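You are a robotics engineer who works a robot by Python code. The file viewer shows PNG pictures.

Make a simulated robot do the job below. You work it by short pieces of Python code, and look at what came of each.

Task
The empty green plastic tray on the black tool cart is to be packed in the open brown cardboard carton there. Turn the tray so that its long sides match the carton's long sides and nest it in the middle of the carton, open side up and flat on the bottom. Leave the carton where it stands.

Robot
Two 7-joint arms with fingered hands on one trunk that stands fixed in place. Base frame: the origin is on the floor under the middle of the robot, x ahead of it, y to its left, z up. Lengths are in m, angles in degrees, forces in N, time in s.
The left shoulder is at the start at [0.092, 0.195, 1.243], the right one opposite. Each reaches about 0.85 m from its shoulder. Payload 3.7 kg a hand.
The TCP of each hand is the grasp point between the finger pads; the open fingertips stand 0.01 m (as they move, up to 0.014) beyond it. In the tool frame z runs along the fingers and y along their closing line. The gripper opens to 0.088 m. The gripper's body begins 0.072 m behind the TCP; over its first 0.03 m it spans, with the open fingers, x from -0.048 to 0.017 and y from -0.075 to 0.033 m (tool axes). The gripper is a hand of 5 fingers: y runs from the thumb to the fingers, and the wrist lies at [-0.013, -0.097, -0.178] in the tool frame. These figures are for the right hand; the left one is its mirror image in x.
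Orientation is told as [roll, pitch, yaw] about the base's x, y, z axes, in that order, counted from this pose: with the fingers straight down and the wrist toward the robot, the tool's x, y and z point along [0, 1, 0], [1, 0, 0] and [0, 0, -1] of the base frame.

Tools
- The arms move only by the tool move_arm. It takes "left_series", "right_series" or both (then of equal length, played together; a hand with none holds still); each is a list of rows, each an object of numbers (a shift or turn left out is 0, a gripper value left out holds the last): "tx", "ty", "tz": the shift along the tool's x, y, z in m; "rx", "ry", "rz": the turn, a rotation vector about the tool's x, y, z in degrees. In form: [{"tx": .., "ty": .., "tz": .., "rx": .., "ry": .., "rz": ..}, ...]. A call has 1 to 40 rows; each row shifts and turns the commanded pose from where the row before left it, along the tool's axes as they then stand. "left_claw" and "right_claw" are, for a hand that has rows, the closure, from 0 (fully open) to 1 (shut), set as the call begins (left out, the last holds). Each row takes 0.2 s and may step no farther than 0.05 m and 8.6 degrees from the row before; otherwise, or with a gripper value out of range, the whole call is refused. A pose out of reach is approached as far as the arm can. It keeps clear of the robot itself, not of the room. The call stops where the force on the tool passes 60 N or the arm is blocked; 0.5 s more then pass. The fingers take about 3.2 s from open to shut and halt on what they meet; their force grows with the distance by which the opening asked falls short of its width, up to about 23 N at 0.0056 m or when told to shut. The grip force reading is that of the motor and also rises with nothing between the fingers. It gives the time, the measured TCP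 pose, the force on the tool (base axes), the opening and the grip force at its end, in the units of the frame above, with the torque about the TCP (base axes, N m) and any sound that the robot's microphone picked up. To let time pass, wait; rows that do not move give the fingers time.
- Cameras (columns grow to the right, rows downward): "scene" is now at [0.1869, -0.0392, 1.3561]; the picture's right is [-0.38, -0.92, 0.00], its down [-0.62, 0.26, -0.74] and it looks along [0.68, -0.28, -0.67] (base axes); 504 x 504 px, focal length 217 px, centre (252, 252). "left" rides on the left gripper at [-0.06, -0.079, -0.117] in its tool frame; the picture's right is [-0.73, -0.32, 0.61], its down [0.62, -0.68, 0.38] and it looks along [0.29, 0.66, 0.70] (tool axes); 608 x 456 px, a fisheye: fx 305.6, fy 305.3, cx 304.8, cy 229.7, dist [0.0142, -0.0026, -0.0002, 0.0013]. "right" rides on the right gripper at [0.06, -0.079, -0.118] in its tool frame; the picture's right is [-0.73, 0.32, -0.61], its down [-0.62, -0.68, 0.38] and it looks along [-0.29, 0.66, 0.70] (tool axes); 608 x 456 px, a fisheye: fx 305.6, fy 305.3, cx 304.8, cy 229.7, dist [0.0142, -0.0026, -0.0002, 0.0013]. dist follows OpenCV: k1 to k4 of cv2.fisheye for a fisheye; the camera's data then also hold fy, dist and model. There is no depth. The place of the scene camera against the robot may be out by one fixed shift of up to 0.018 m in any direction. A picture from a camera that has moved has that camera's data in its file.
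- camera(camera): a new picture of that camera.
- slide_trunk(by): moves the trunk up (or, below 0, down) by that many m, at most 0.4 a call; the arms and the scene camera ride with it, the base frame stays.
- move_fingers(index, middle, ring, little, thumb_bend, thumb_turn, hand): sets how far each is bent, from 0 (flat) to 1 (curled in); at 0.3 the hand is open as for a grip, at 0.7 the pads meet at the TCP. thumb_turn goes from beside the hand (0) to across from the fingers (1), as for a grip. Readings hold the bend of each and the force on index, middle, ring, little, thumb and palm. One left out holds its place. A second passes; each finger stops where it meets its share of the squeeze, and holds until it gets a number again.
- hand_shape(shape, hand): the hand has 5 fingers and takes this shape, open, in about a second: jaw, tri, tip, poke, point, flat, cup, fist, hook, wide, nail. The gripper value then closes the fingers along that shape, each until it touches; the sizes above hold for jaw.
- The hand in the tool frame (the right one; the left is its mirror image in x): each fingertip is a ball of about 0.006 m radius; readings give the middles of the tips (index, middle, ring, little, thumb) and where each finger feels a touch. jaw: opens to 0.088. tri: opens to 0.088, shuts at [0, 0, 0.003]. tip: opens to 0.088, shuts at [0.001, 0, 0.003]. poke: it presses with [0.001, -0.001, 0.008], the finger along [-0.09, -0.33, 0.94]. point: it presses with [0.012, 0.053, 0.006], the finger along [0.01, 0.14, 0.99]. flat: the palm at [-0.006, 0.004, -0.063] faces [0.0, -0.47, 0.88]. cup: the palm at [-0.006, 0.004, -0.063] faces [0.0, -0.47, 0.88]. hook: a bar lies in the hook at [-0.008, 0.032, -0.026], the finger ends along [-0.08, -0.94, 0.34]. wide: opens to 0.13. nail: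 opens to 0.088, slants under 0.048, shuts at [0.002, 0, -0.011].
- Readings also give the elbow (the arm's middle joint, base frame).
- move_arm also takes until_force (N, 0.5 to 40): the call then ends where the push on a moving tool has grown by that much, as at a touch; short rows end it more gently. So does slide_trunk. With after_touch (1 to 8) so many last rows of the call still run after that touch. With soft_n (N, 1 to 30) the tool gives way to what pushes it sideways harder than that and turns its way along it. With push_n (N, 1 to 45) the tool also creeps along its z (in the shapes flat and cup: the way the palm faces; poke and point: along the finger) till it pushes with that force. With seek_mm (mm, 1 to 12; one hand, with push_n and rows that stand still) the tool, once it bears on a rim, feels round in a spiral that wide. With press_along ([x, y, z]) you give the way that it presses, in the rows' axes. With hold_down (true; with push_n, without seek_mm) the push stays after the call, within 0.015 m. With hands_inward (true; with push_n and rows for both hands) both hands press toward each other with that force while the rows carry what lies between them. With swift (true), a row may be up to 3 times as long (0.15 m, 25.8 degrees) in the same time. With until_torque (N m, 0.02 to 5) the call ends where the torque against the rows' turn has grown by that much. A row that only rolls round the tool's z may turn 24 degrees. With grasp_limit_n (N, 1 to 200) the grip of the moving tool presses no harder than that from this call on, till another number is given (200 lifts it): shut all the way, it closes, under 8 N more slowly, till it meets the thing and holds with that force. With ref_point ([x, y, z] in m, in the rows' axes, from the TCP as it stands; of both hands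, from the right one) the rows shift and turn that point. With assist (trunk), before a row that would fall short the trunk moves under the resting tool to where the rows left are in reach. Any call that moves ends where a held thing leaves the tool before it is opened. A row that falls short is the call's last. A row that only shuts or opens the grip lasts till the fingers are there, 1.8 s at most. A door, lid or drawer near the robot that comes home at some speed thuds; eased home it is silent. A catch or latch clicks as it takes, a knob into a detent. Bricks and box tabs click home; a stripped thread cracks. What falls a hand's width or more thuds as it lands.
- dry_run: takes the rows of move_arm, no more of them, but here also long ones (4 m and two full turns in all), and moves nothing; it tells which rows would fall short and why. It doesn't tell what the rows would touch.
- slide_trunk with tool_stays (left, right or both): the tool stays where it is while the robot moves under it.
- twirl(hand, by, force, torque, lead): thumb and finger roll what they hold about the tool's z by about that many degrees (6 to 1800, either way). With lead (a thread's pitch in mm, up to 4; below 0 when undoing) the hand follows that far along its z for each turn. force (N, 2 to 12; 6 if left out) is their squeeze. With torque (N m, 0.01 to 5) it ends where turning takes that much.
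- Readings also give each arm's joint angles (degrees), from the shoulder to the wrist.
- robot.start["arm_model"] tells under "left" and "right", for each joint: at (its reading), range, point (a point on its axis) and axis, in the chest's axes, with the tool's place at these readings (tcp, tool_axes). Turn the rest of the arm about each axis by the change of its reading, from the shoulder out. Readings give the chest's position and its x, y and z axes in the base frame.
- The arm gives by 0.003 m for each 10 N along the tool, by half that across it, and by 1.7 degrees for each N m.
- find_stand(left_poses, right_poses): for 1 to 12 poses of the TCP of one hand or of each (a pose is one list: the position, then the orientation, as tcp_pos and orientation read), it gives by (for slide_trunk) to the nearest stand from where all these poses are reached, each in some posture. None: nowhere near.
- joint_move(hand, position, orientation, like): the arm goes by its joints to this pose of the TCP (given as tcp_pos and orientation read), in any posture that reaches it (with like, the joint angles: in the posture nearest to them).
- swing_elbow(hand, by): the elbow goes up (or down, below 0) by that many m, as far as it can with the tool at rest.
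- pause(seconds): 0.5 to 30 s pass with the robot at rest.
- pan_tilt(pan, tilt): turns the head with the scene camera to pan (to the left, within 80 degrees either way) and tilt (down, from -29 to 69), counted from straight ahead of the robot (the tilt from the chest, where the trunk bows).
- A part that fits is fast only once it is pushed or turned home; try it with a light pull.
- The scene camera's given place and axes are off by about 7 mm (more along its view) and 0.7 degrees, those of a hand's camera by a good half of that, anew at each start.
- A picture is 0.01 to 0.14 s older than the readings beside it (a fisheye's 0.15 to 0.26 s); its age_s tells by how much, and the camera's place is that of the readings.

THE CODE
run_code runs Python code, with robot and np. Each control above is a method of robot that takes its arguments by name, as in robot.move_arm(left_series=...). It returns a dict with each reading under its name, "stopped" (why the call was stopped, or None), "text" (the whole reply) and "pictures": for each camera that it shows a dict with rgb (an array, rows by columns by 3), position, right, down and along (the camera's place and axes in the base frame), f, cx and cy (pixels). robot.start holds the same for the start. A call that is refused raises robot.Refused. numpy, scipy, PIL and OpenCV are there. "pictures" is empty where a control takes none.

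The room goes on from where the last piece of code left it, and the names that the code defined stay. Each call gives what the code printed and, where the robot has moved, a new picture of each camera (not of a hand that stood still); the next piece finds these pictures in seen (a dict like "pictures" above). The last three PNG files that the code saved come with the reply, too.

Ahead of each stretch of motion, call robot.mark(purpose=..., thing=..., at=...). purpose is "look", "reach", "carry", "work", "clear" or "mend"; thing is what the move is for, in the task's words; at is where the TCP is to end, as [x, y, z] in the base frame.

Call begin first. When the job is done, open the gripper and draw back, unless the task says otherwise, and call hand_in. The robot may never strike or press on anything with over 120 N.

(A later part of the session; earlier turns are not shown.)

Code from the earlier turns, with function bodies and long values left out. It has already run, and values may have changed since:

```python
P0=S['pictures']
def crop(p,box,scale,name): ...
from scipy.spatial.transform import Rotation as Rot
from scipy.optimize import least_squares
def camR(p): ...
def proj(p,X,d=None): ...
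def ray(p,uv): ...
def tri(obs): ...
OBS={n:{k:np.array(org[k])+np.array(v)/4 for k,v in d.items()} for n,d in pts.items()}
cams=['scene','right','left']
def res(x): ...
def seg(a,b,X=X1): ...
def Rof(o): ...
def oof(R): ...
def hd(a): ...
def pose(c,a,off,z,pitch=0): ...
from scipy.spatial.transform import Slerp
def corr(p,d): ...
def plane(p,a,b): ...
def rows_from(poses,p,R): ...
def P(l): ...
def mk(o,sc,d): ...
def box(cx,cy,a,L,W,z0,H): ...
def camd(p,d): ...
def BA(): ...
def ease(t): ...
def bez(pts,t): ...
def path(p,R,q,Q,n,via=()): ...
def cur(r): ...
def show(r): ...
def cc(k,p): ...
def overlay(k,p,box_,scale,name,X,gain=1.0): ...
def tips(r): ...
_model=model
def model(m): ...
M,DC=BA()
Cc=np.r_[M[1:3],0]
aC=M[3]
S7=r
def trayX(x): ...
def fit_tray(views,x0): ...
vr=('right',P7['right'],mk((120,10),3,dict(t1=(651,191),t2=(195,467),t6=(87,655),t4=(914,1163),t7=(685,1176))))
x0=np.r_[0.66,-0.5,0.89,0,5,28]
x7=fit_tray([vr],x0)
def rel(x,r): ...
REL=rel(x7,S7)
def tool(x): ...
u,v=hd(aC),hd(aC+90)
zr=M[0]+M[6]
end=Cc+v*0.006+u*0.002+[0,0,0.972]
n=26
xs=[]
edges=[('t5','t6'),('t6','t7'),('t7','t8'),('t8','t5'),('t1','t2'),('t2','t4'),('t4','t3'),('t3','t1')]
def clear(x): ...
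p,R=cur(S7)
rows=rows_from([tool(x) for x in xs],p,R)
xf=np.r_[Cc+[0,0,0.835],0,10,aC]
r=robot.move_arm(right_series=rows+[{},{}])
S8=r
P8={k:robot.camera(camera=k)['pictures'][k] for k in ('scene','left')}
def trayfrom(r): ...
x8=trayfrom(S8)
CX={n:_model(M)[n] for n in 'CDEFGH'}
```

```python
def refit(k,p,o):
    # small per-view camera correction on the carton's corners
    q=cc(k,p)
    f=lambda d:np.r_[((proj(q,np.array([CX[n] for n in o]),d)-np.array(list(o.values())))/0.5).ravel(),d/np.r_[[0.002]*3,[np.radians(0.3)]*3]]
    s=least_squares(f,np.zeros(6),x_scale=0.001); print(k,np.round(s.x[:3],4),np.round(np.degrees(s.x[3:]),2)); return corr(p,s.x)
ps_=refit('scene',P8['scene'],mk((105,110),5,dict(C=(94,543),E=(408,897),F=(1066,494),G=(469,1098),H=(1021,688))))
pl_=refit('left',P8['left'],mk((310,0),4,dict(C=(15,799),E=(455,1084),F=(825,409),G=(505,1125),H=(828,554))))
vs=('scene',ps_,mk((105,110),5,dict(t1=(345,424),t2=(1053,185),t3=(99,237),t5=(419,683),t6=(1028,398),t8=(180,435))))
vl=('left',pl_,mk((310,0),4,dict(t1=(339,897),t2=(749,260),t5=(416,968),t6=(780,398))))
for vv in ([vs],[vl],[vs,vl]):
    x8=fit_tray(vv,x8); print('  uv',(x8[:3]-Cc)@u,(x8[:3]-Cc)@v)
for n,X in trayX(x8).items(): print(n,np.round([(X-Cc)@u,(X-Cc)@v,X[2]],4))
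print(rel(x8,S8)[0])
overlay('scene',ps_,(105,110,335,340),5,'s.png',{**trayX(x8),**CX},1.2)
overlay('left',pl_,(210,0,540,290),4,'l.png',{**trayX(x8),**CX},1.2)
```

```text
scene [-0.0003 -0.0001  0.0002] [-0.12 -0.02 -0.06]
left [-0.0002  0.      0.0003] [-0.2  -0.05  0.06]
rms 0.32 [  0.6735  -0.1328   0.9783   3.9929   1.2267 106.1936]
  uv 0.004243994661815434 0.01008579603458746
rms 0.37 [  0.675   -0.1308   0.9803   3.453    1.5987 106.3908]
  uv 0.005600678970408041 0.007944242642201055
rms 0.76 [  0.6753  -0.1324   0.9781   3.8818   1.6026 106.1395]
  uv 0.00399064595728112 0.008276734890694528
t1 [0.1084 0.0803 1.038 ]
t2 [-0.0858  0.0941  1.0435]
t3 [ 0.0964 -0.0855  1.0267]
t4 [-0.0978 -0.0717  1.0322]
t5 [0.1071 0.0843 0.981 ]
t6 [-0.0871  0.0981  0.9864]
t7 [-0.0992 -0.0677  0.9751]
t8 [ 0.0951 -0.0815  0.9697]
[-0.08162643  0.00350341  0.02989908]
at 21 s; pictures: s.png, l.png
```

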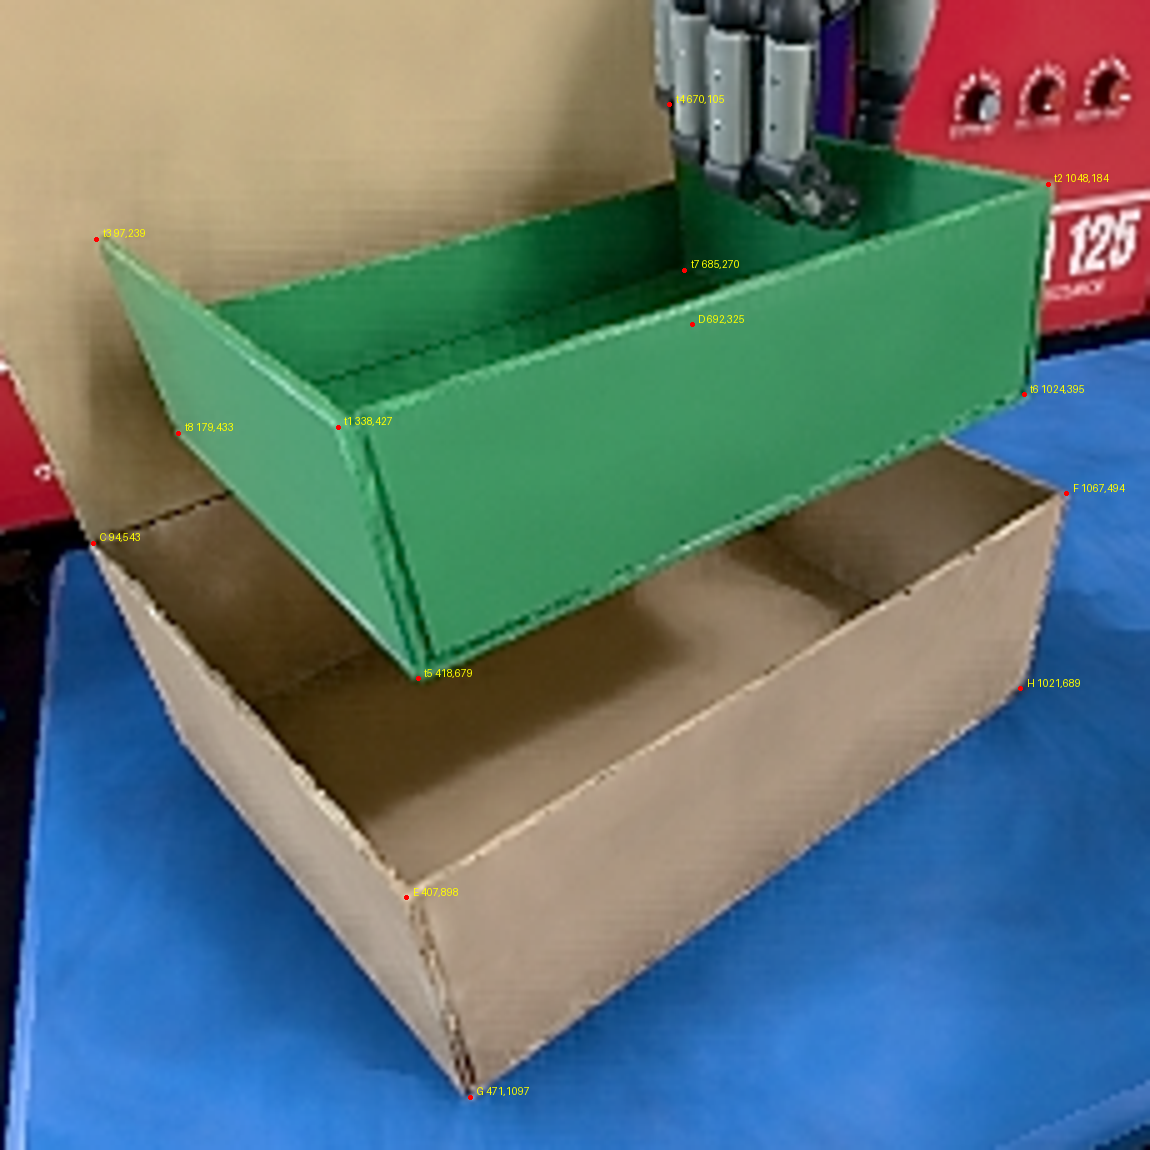

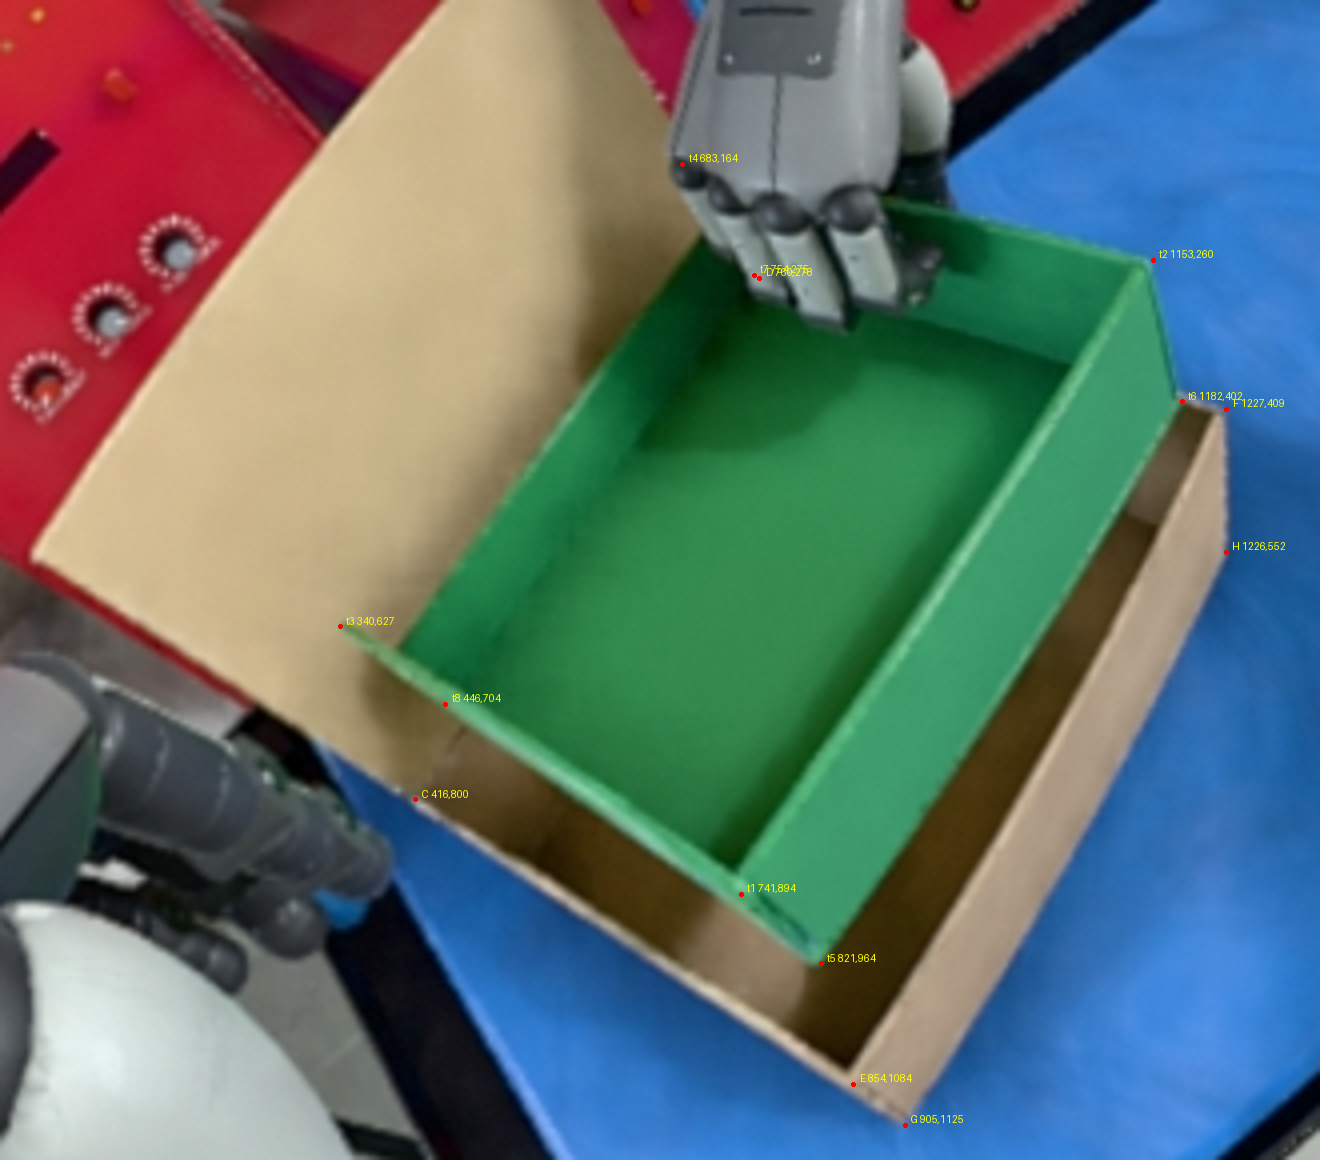

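```python
REL=rel(x8,S8)
xa=np.r_[Cc+u*0.004+[0,0,0.956],0,2.5,aC]
xb=np.r_[Cc+u*0.004+[0,0,0.905],0,3.5,aC]
xs=[]
for t in (0.25,0.5,0.75,1):
    x=x8+(xa-x8)*ease(t); x[2]=x8[2]+(xa[2]-x8[2])*t**1.3; xs.append(x)
xs+=[xa+(xb-xa)*t for t in np.linspace(0,1,7)[1:]]
p,R=cur(S8); rows=rows_from([tool(x) for x in xs],p,R)
d=robot.dry_run(right_series=rows)['text']; print(d)
if 'every row' in d:
    r=robot.move_arm(right_series=rows,until_force=2.5); show(r); S9=r
    P9={k:robot.camera(camera=k)['pictures'][k] for k in ('scene','left')}
    x9=trayfrom(S9); print(x9)
    overlay('scene',P9['scene'],(105,110,335,340),5,'s.png',{**trayX(x9),**CX},1.2)
    overlay('left',P9['left'],(250,0,540,290),4,'l.png',{**trayX(x9),**CX},1.2)
```

```text
every row is in reach
right fingertips at the last pose, as now bent (base frame): [[0.706, -0.217, 0.95], [0.717, -0.211, 0.955], [0.728, -0.205, 0.959], [0.733, -0.199, 0.967], [0.717, -0.227, 0.935]]
clock: 24.4
left_tcp_pos: [0.5164, -0.0166, 1.1574]
right_tcp_pos: [0.7064, -0.2062, 0.9385]
right_orientation: [-5.0, 4.4, 120.8]
right_ft_force: [0.6, 0.4, -2.4]
right_wrist_torque: [-0.09, -0.04, -0.03]
right_grip_width: 0.0057
right_finger_force: 13.1
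right_shape: fingers
right_bend: [0.79, 0.81, 0.81, 0.81, 0.7, 0.99]
right_finger forces: [4.7, 8.3, 0.0, 0.1, 12.9, 0.1]
right_fingertips: [[0.0055, -0.0101, -0.0113], [-0.0076, -0.0101, -0.0152], [-0.0208, -0.0111, -0.0184], [-0.0292, -0.0093, -0.0251], [0.0019, -0.0213, 0.0053]]
right_touch: [[0.0058, -0.0134, -0.009], [-0.0038, -0.0148, -0.0121], -, -, [0.0008, -0.0181, 0.0051]]
right_joint angles: [128.2, 48.0, -65.4, 85.6, 117.2, -100.4, -77.9]
right_elbow: [0.4943, -0.4226, 1.0215]
right joints allow a turn about the tool's z of: [240.0, -100.0]
trunk travel left (down, up): [-0.061, 0.354]
chest position: [0.2378, -0.0002, 1.044]
chest axes: [[0.724, 0.0, -0.6898], [0.0, 1.0, 0.0], [0.6898, 0.0, 0.724]]
head pan, tilt: [-22.4, 42.3]
stopped None
[  0.68212549  -0.13030811   0.90356761  -0.24574372   3.58719611 110.34953176]
at 24 s; pictures: scene, right, s.png, l.png
```

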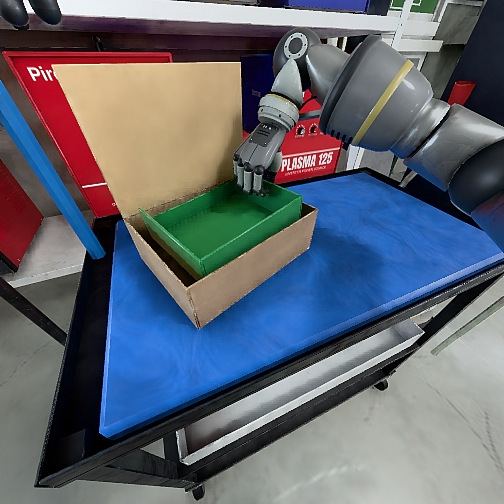

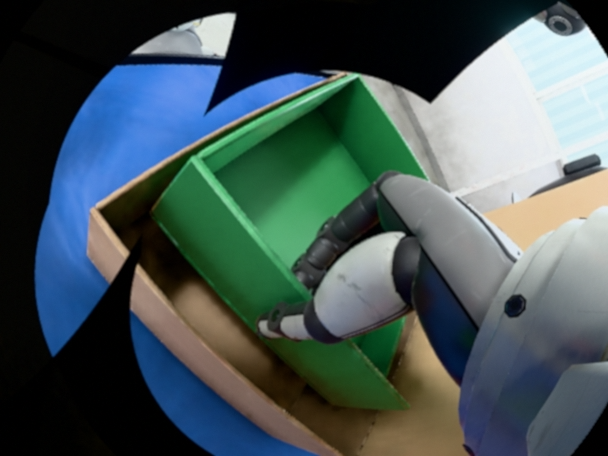

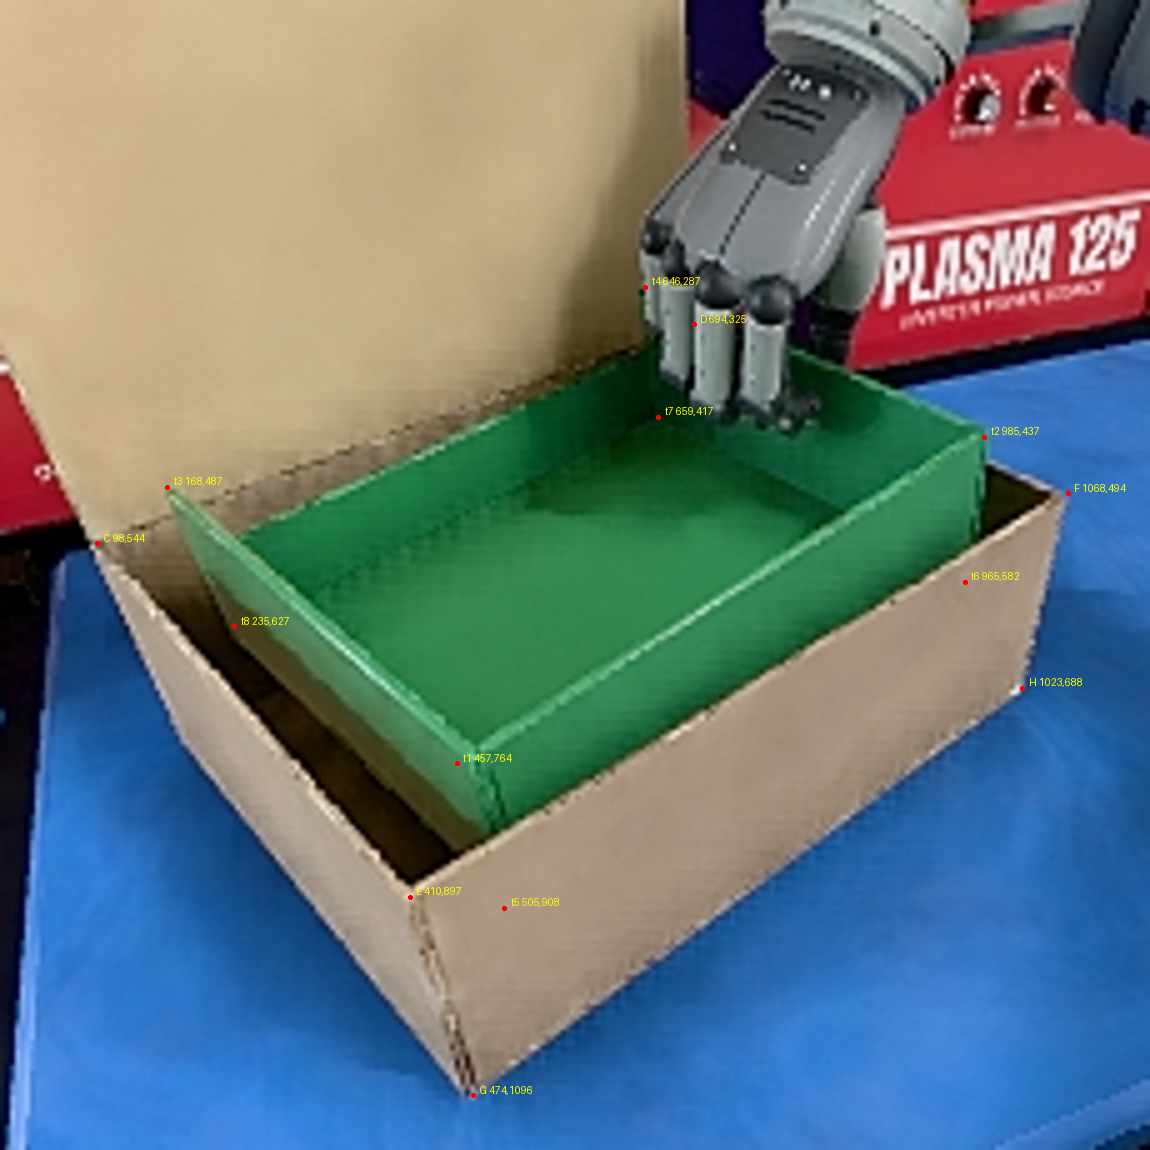

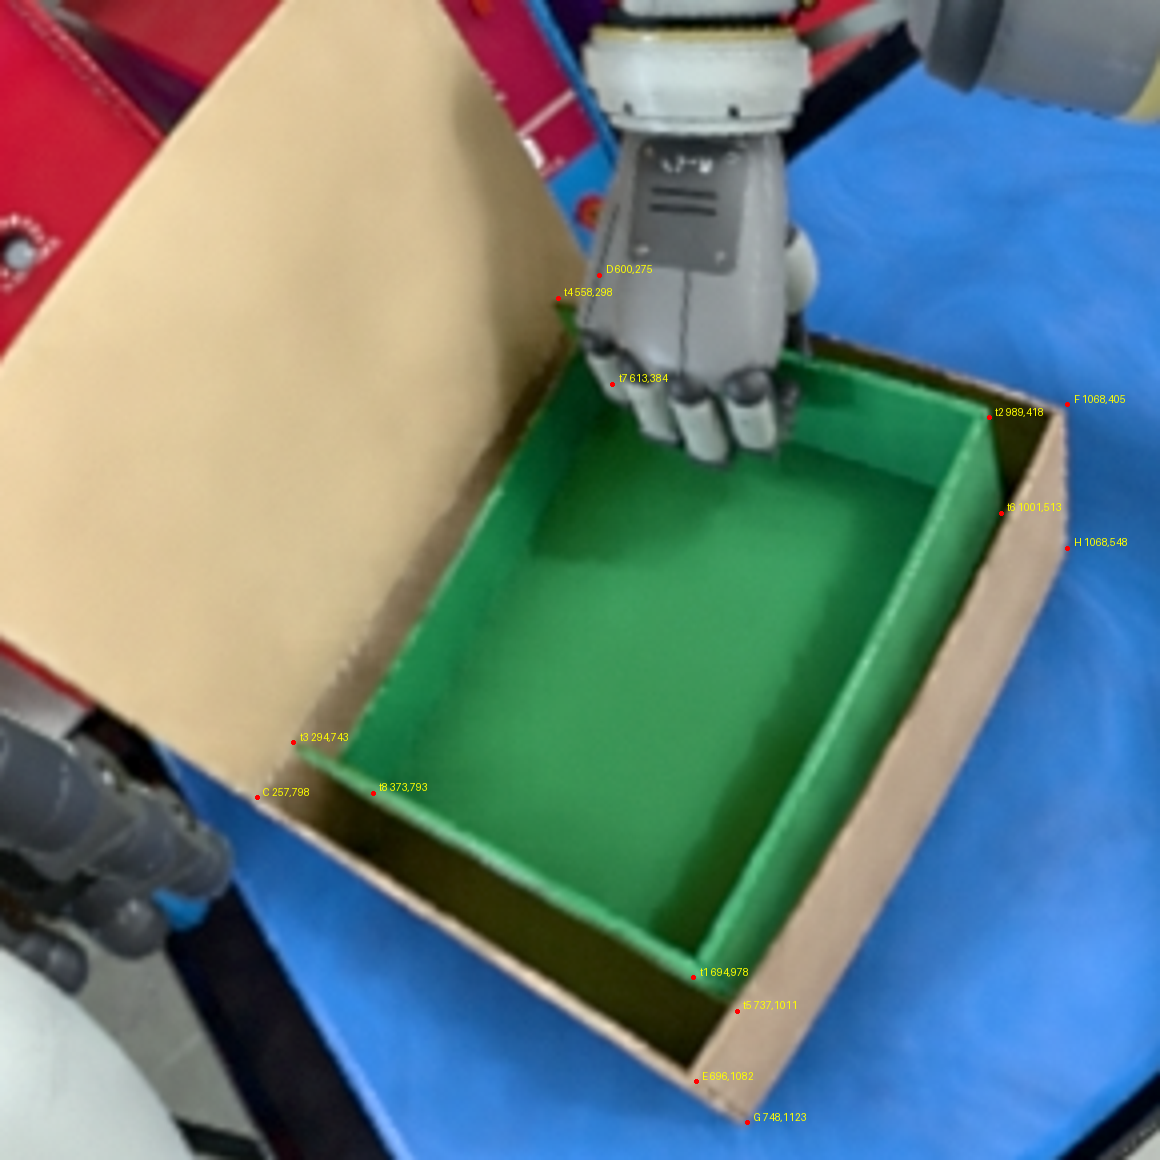

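```python
p,R=cur(S9)
print((p-Cc)@u,(p-Cc)@v)
a=Cc-u*0.0775+v*0.0038+[0,0,0.896]
b=Cc-u*0.0805+v*0.0038+[0,0,0.880]
Rb=Rot.from_rotvec(v*np.radians(2)).as_matrix()@R
sl=Slerp([0,1],Rot.from_matrix([R,Rb]))
ps=[(p+(a-p)*t,R) for t in np.linspace(0,1,9)[1:]]+[(a+(b-a)*t,sl(t).as_matrix()) for t in np.linspace(0,1,9)[1:]]+[(b-[0,0,0.0015],Rb)]
robot.mark(purpose='carry',thing='green plastic tray',at=[float(x) for x in b])
r=robot.move_arm(right_series=rows_from(ps,p,R),until_force=3.5); show(r); S10=r
P10={k:robot.camera(camera=k)['pictures'][k] for k in cams}
xg=np.r_[Cc+[0,0,M[0]+0.004],0,0,aC]
TOP=lambda x:{n:w for n,w in trayX(x).items() if n in('t1','t2','t3','t4')}
overlay('scene',P10['scene'],(105,110,335,340),5,'s.png',{**TOP(xg),**CX},1.3)
overlay('left',P10['left'],(300,30,540,290),5,'l.png',{**TOP(xg),**CX},1.3)
overlay('right',P10['right'],(0,0,608,456),2,'r.png',{**trayX(xg),**CX},1.4)
```

```text
-0.07600161790812353 0.004527590658630873
clock: 28.4
left_tcp_pos: [0.5162, -0.0166, 1.1574]
right_tcp_pos: [0.7099, -0.2118, 0.8783]
right_orientation: [-4.1, 6.2, 121.0]
right_ft_force: [-0.4, 0.1, 0.2]
right_wrist_torque: [-0.09, -0.03, 0.04]
right_grip_width: 0.0019
right_finger_force: 9.1
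right_shape: fingers
right_bend: [0.77, 0.81, 0.81, 0.81, 0.7, 1.0]
right_finger forces: [3.5, 2.1, 3.4, 0.1, 8.7, 0.0]
right_fingertips: [[0.0046, -0.0054, -0.0065], [-0.0083, -0.007, -0.0174], [-0.021, -0.0103, -0.0189], [-0.0292, -0.0093, -0.0251], [0.001, -0.0183, 0.0045]]
right_touch: [[0.0056, -0.0105, -0.006], [-0.0035, -0.0123, -0.0143], [-0.0191, -0.0145, -0.0154], -, [0.0011, -0.0139, 0.0038]]
right_joint angles: [123.2, 49.2, -68.3, 87.1, 112.9, -95.7, -81.5]
right_elbow: [0.4865, -0.4269, 0.9991]
right joints allow a turn about the tool's z of: [230.0, -100.0]
trunk travel left (down, up): [-0.061, 0.354]
chest position: [0.2374, -0.0002, 1.0444]
chest axes: [[0.7249, 0.0, -0.6888], [0.0, 1.0, 0.0], [0.6888, 0.0, 0.7249]]
head pan, tilt: [-22.4, 42.3]
stopped None
at 28 s; pictures: scene, right, s.png, l.png, r.png
```

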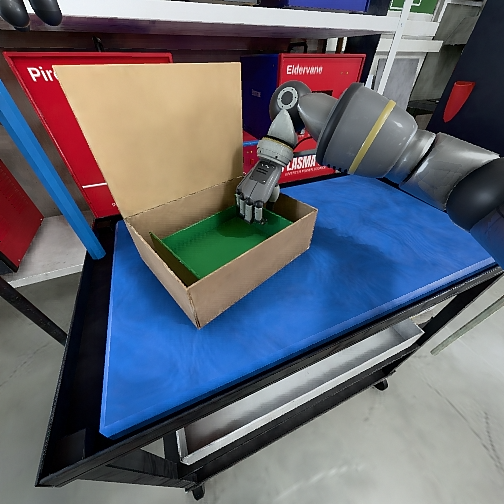

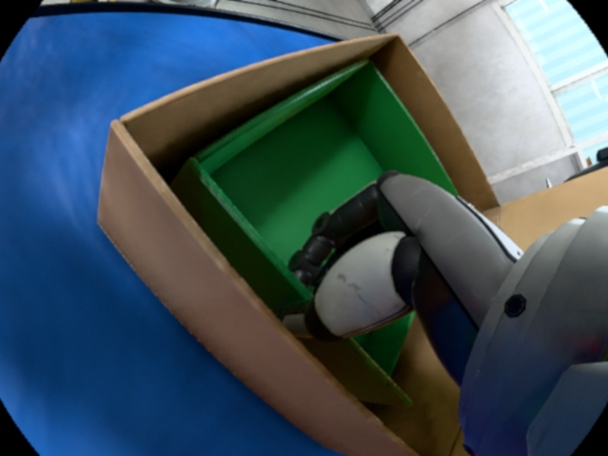

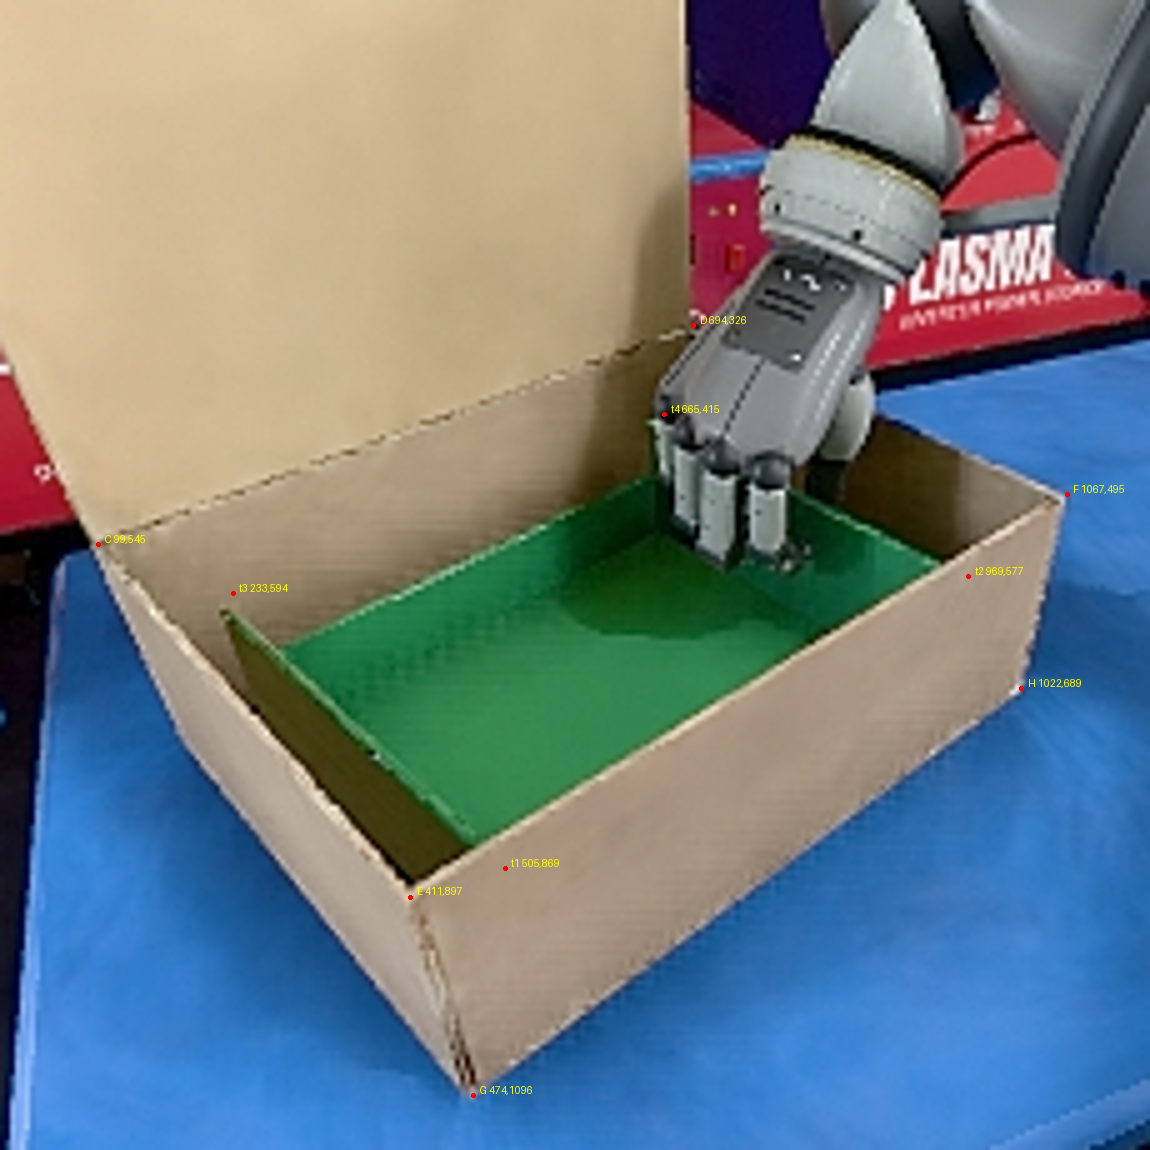

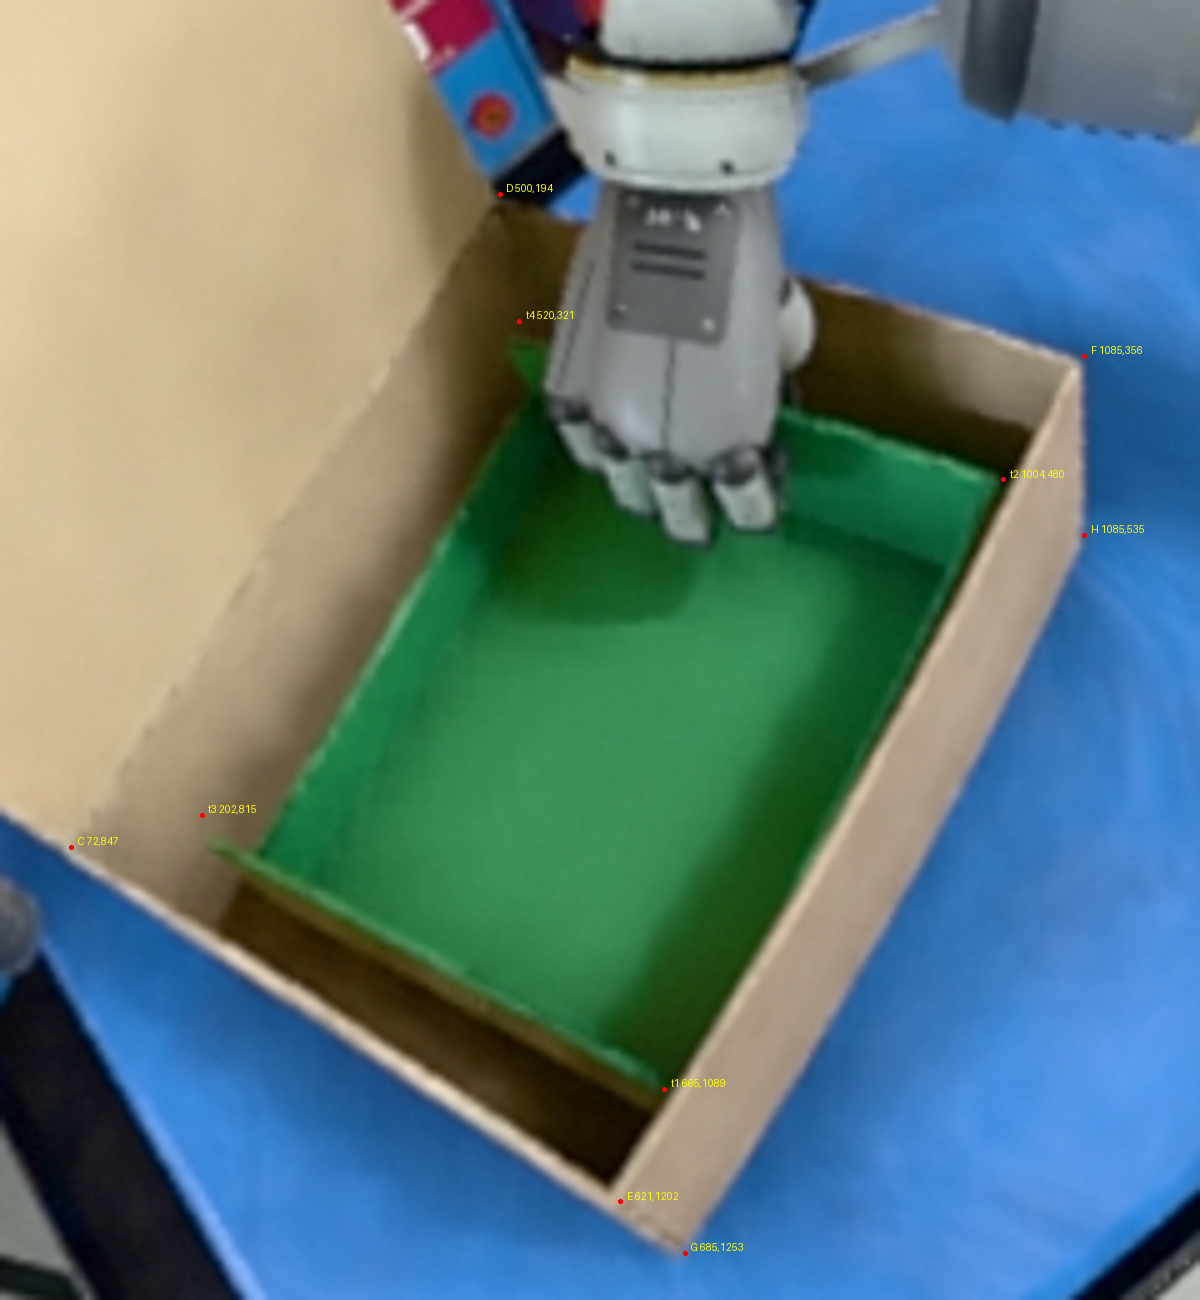

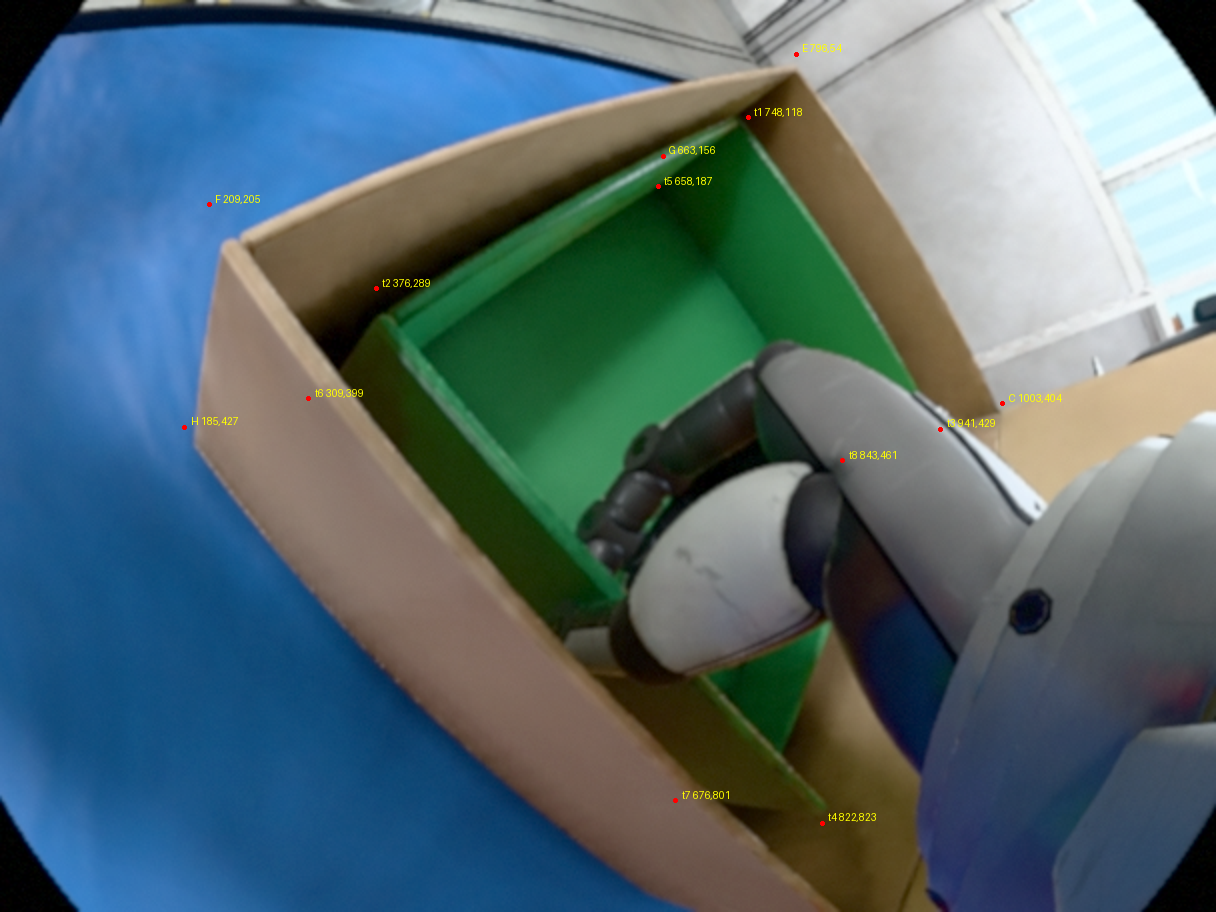

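```python
def refit(k,p,o,sp=0.002,sr=0.3):
    q=cc(k,p)
    f=lambda d:np.r_[((proj(q,np.array([CX[n] for n in o]),d)-np.array(list(o.values())))/0.5).ravel(),d/np.r_[[sp]*3,[np.radians(sr)]*3]]
    s=least_squares(f,np.zeros(6),x_scale=0.001); print(k,np.round(s.x[:3],4),np.round(np.degrees(s.x[3:]),2),round(s.cost,1)); return corr(p,s.x)
ps_=refit('scene',P10['scene'],mk((105,110),5,dict(C=(97,545),D=(693,326),E=(409,897),F=(1065,497),G=(470,1098),H=(1021,690))))
pl_=refit('left',P10['left'],mk((300,30),5,dict(C=(70,849),D=(500,198),E=(619,1204),F=(1082,361),G=(681,1256),H=(1085,542))))
pr_=refit('right',P10['right'],mk((0,0),2,dict(F=(224,238),E=(796,67),H=(194,441),C=(1002,411))),0.005,0.7)
vs=('scene',ps_,mk((105,110),5,dict(t3=(221,609),t4=(651,419))))
vl=('left',pl_,mk((300,30),5,dict(t3=(210,848),t2=(1001,478),t4=(512,340))))
vr=('right',pr_,mk((0,0),2,dict(t1=(739,114),t2=(382,315),t4=(824,812))))
x10=fit_tray([vs,vl,vr],xg); print('  uv',(x10[:3]-Cc)@u,(x10[:3]-Cc)@v)
x10b=fit_tray([vs,vl],xg); print('  uv',(x10b[:3]-Cc)@u,(x10b[:3]-Cc)@v)
for n,X in trayX(x10).items(): print(n,np.round([(X-Cc)@u,(X-Cc)@v,X[2]],4))
```

```text
scene [-0.     -0.0002 -0.0001] [-0.12 -0.02  0.01] 0.8
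left [-0.0003  0.      0.0003] [-0.18 -0.06  0.06] 1.2
right [-0.0027 -0.0017  0.0032] [-0.05  0.22  0.17] 2.7
rms 0.43 [  0.6796  -0.1327   0.8529   0.6125  -0.2251 112.6605]
  uv 0.002218333015594646 0.0042710177085897244
rms 0.29 [  0.6781  -0.132    0.8547   0.5855  -0.356  112.9114]
  uv 0.0033601212665605087 0.0054617443772117585
t1 [0.0957 0.0911 0.9114]
t2 [-0.0989  0.0827  0.9106]
t3 [ 0.1029 -0.0754  0.9096]
t4 [-0.0917 -0.0838  0.9088]
t5 [0.0959 0.0917 0.8542]
t6 [-0.0987  0.0833  0.8534]
t7 [-0.0915 -0.0832  0.8516]
t8 [ 0.1031 -0.0748  0.8524]
at 28 s; pictures: none, as the robot has not moved
```

```python
p,R=cur(S10)
q=p-u*0.0012; Q=Rot.from_euler('z',-3.3,degrees=True).as_matrix()@R
robot.mark(purpose='carry',thing='green plastic tray',at=[float(x) for x in q])
r=robot.move_arm(right_series=rows_from(path(p,R,q,Q,4),p,R)); show(r); S11=r
P11={k:robot.camera(camera=k)['pictures'][k] for k in cams}
def same(pref,pn): q=dict(pref); q['rgb']=pn['rgb']; return q
overlay('scene',same(ps_,P11['scene']),(105,110,335,340),5,'s.png',{**TOP(xg),**CX},1.3)
overlay('left',same(pl_,P11['left']),(300,30,540,290),5,'l.png',{**TOP(xg),**CX},1.3)
```

```text
clock: 29.7
left_tcp_pos: [0.5162, -0.0166, 1.1575]
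right_tcp_pos: [0.7089, -0.212, 0.8802]
right_orientation: [-4.5, 6.2, 117.4]
right_ft_force: [0.3, -0.1, -0.5]
right_wrist_torque: [0.02, 0.04, -0.01]
right_grip_width: 0.005
right_finger_force: 14.8
right_shape: fingers
right_bend: [0.79, 0.81, 0.81, 0.81, 0.7, 1.0]
right_finger forces: [6.8, 8.2, 0.0, 0.0, 15.0, 0.0]
right_fingertips: [[0.0043, -0.0075, -0.0114], [-0.0081, -0.0096, -0.0134], [-0.0218, -0.0108, -0.0186], [-0.0292, -0.0093, -0.0251], [0.0008, -0.0219, 0.0052]]
right_touch: [[0.0056, -0.0133, -0.0057], [-0.0032, -0.0146, -0.0095], -, -, [0.001, -0.0188, -0.0163]]
right_joint angles: [122.9, 50.2, -67.9, 88.4, 112.5, -93.8, -78.5]
right_elbow: [0.484, -0.4332, 0.9986]
right joints allow a turn about the tool's z of: [230.0, -110.0]
trunk travel left (down, up): [-0.061, 0.354]
chest position: [0.2375, -0.0002, 1.0444]
chest axes: [[0.7249, 0.0, -0.6889], [0.0, 1.0, 0.0], [0.6889, 0.0, 0.7249]]
head pan, tilt: [-22.4, 42.3]
stopped None
at 30 s; pictures: scene, right, s.png, l.png
```

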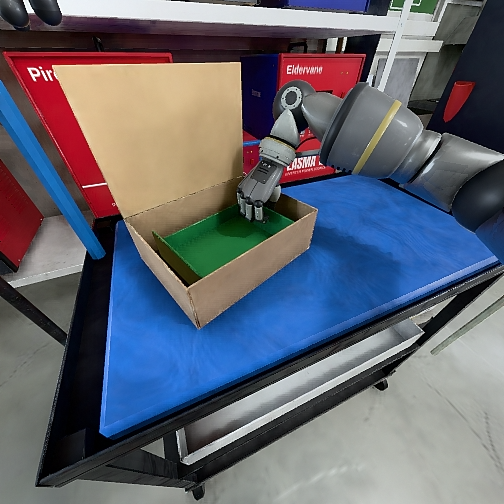

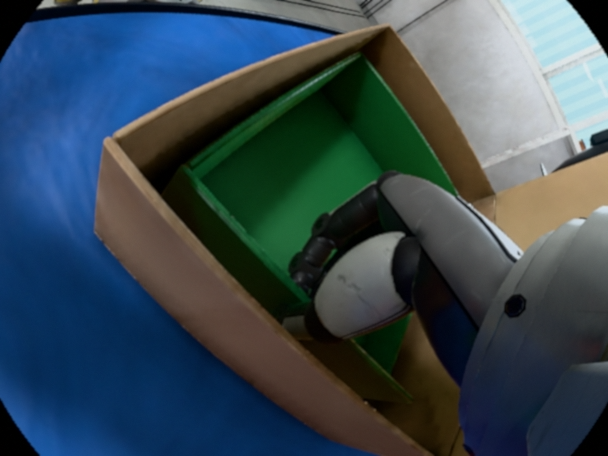

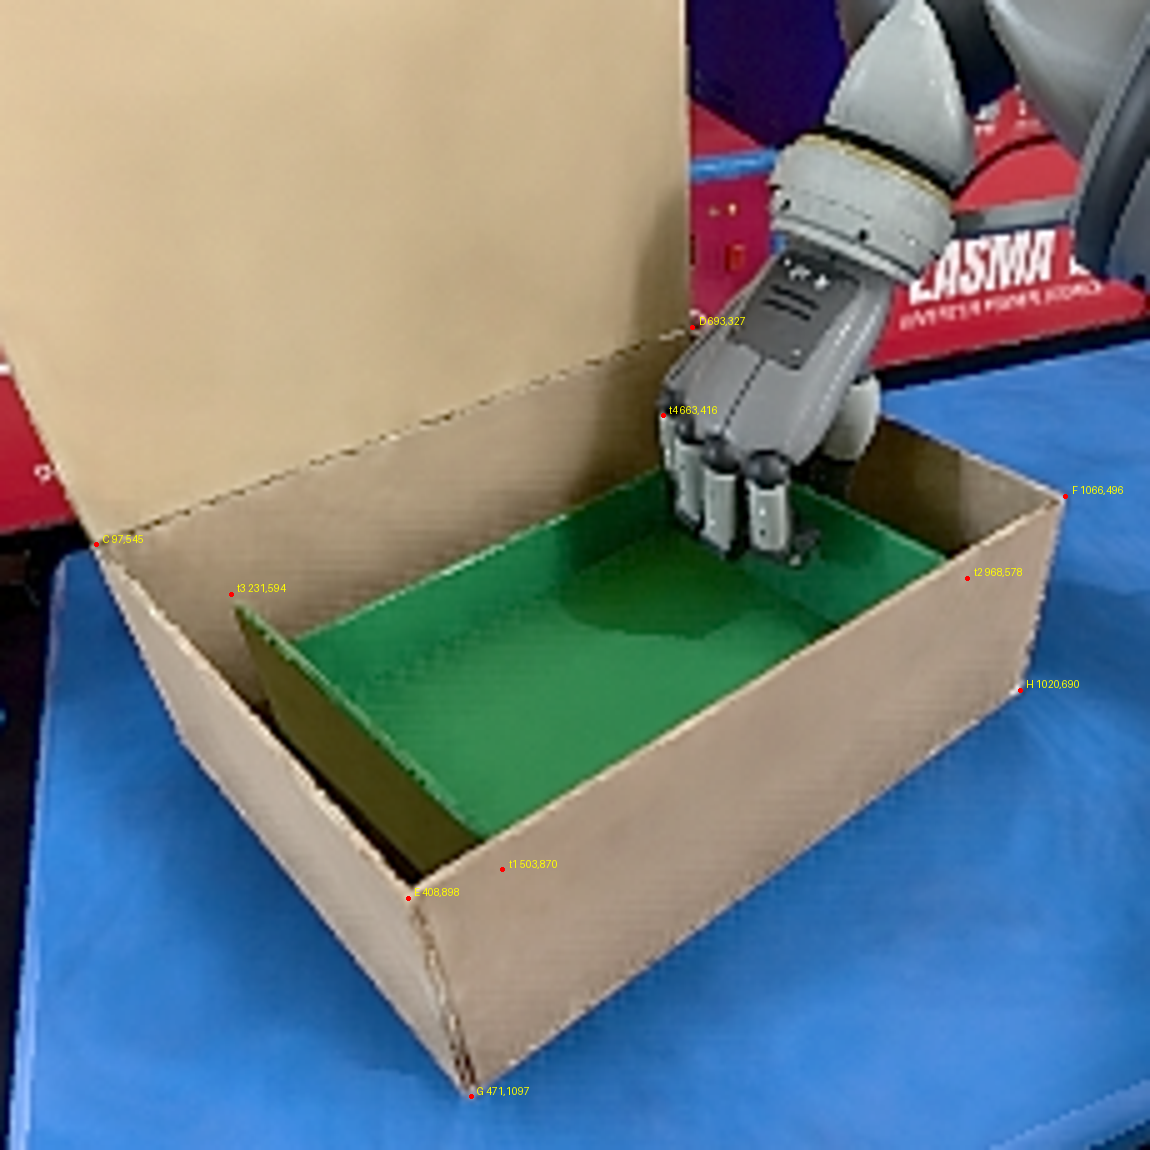

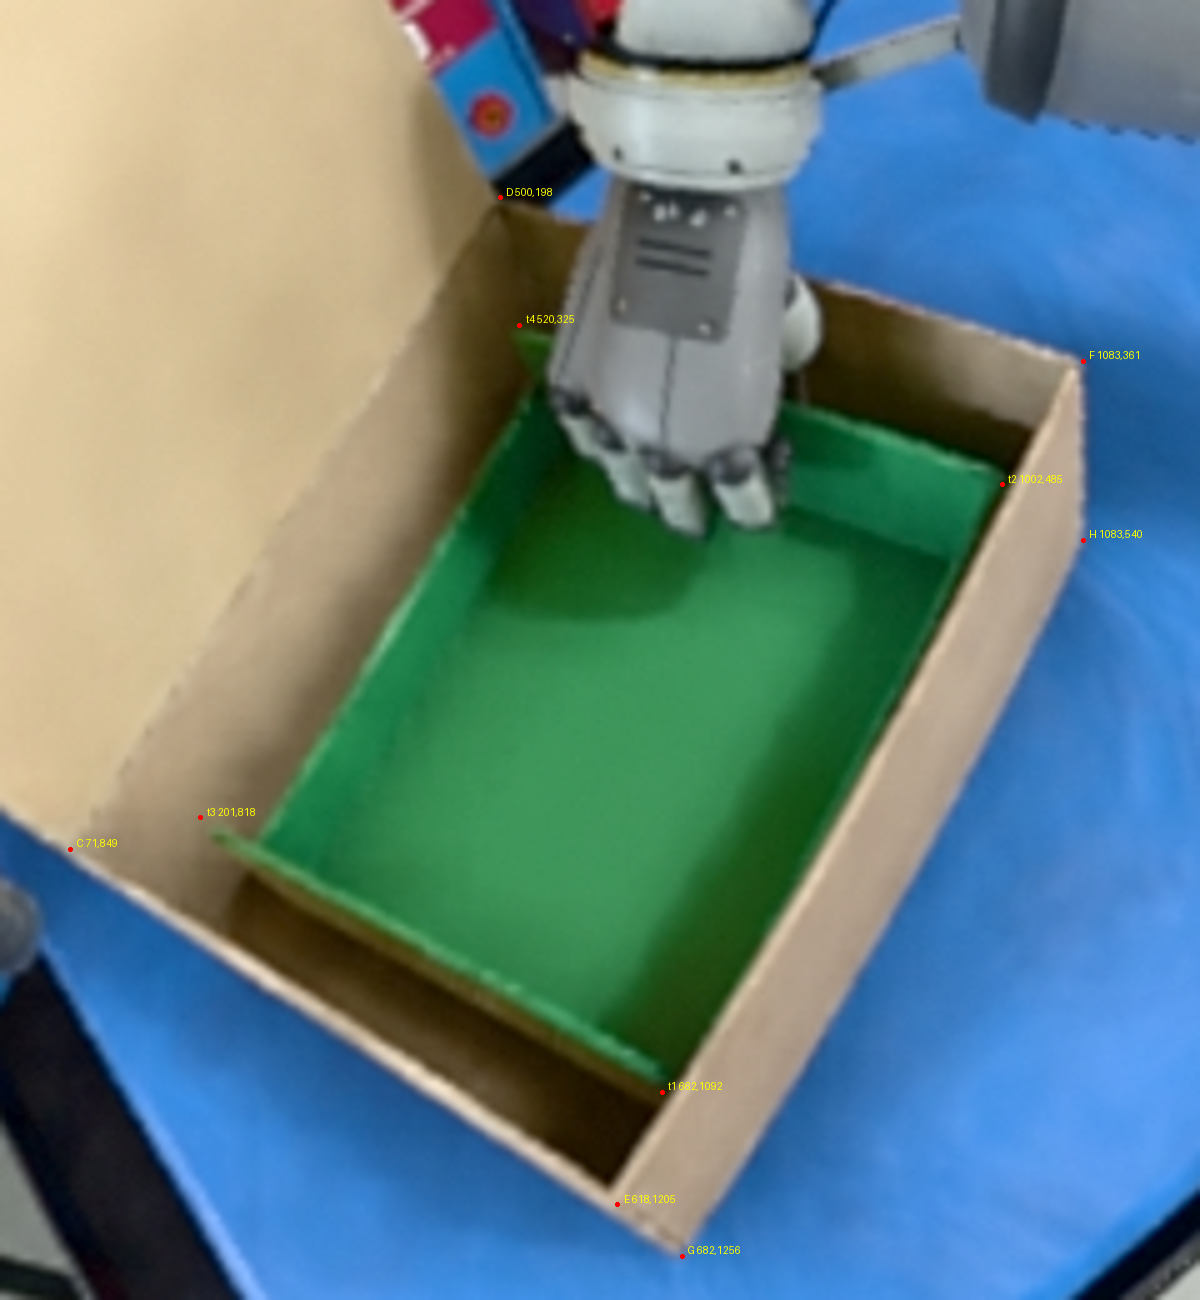

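```python
pr_=refit('right',P11['right'],mk((0,0),1,dict(F=(105,137),E=(387.5,23.5),H=(94,231),C=(497,195))),0.005,0.7)
vs=('scene',ps_,mk((105,110),5,dict(t3=(233,603))))
vl=('left',pl_,mk((300,30),5,dict(t3=(213,838),t2=(1008,472),t4=(516,333))))
vr=('right',pr_,mk((0,0),1,dict(t1=(359,52),t2=(181.5,165),t4=(413,401))))
x11=fit_tray([vs,vl,vr],xg); print('  uv',(x11[:3]-Cc)@u,(x11[:3]-Cc)@v)
for n,X in trayX(x11).items(): print(n,np.round([(X-Cc)@u,(X-Cc)@v,X[2]],4))
p,R=cur(S11)
for t in [(0,-0.044,-0.04),(0,-0.044,-0.055),(0,-0.042,-0.014),(0,-0.0265,0.003)]:
    X=p+R@np.array(t); print(np.round([(X-Cc)@u,(X-Cc)@v,X[2]],4))
overlay('right',pr_,(0,0,608,456),2,'r.png',{**TOP(x11),**CX},1.4)
```

```text
right [-0.0021 -0.0015  0.0019] [-0.06  0.37  0.4 ] 9.9
rms 0.58 [  0.6804  -0.1351   0.8521   0.4326   0.2057 111.9902]
  uv -0.000256945561877753 0.004415115066895859
t1 [0.0947 0.0903 0.9096]
t2 [-0.1     0.0842  0.9103]
t3 [ 0.0999 -0.0762  0.9084]
t4 [-0.0948 -0.0823  0.9091]
t5 [0.0945 0.0907 0.8524]
t6 [-0.1002  0.0846  0.8531]
t7 [-0.095  -0.0819  0.8519]
t8 [ 0.0997 -0.0758  0.8512]
[-0.1218  0.0024  0.9246]
[-0.1204  0.0037  0.9395]
[-0.1224  0.0002  0.8986]
[-0.1087  0.0006  0.8801]
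at 30 s; pictures: r.png
```

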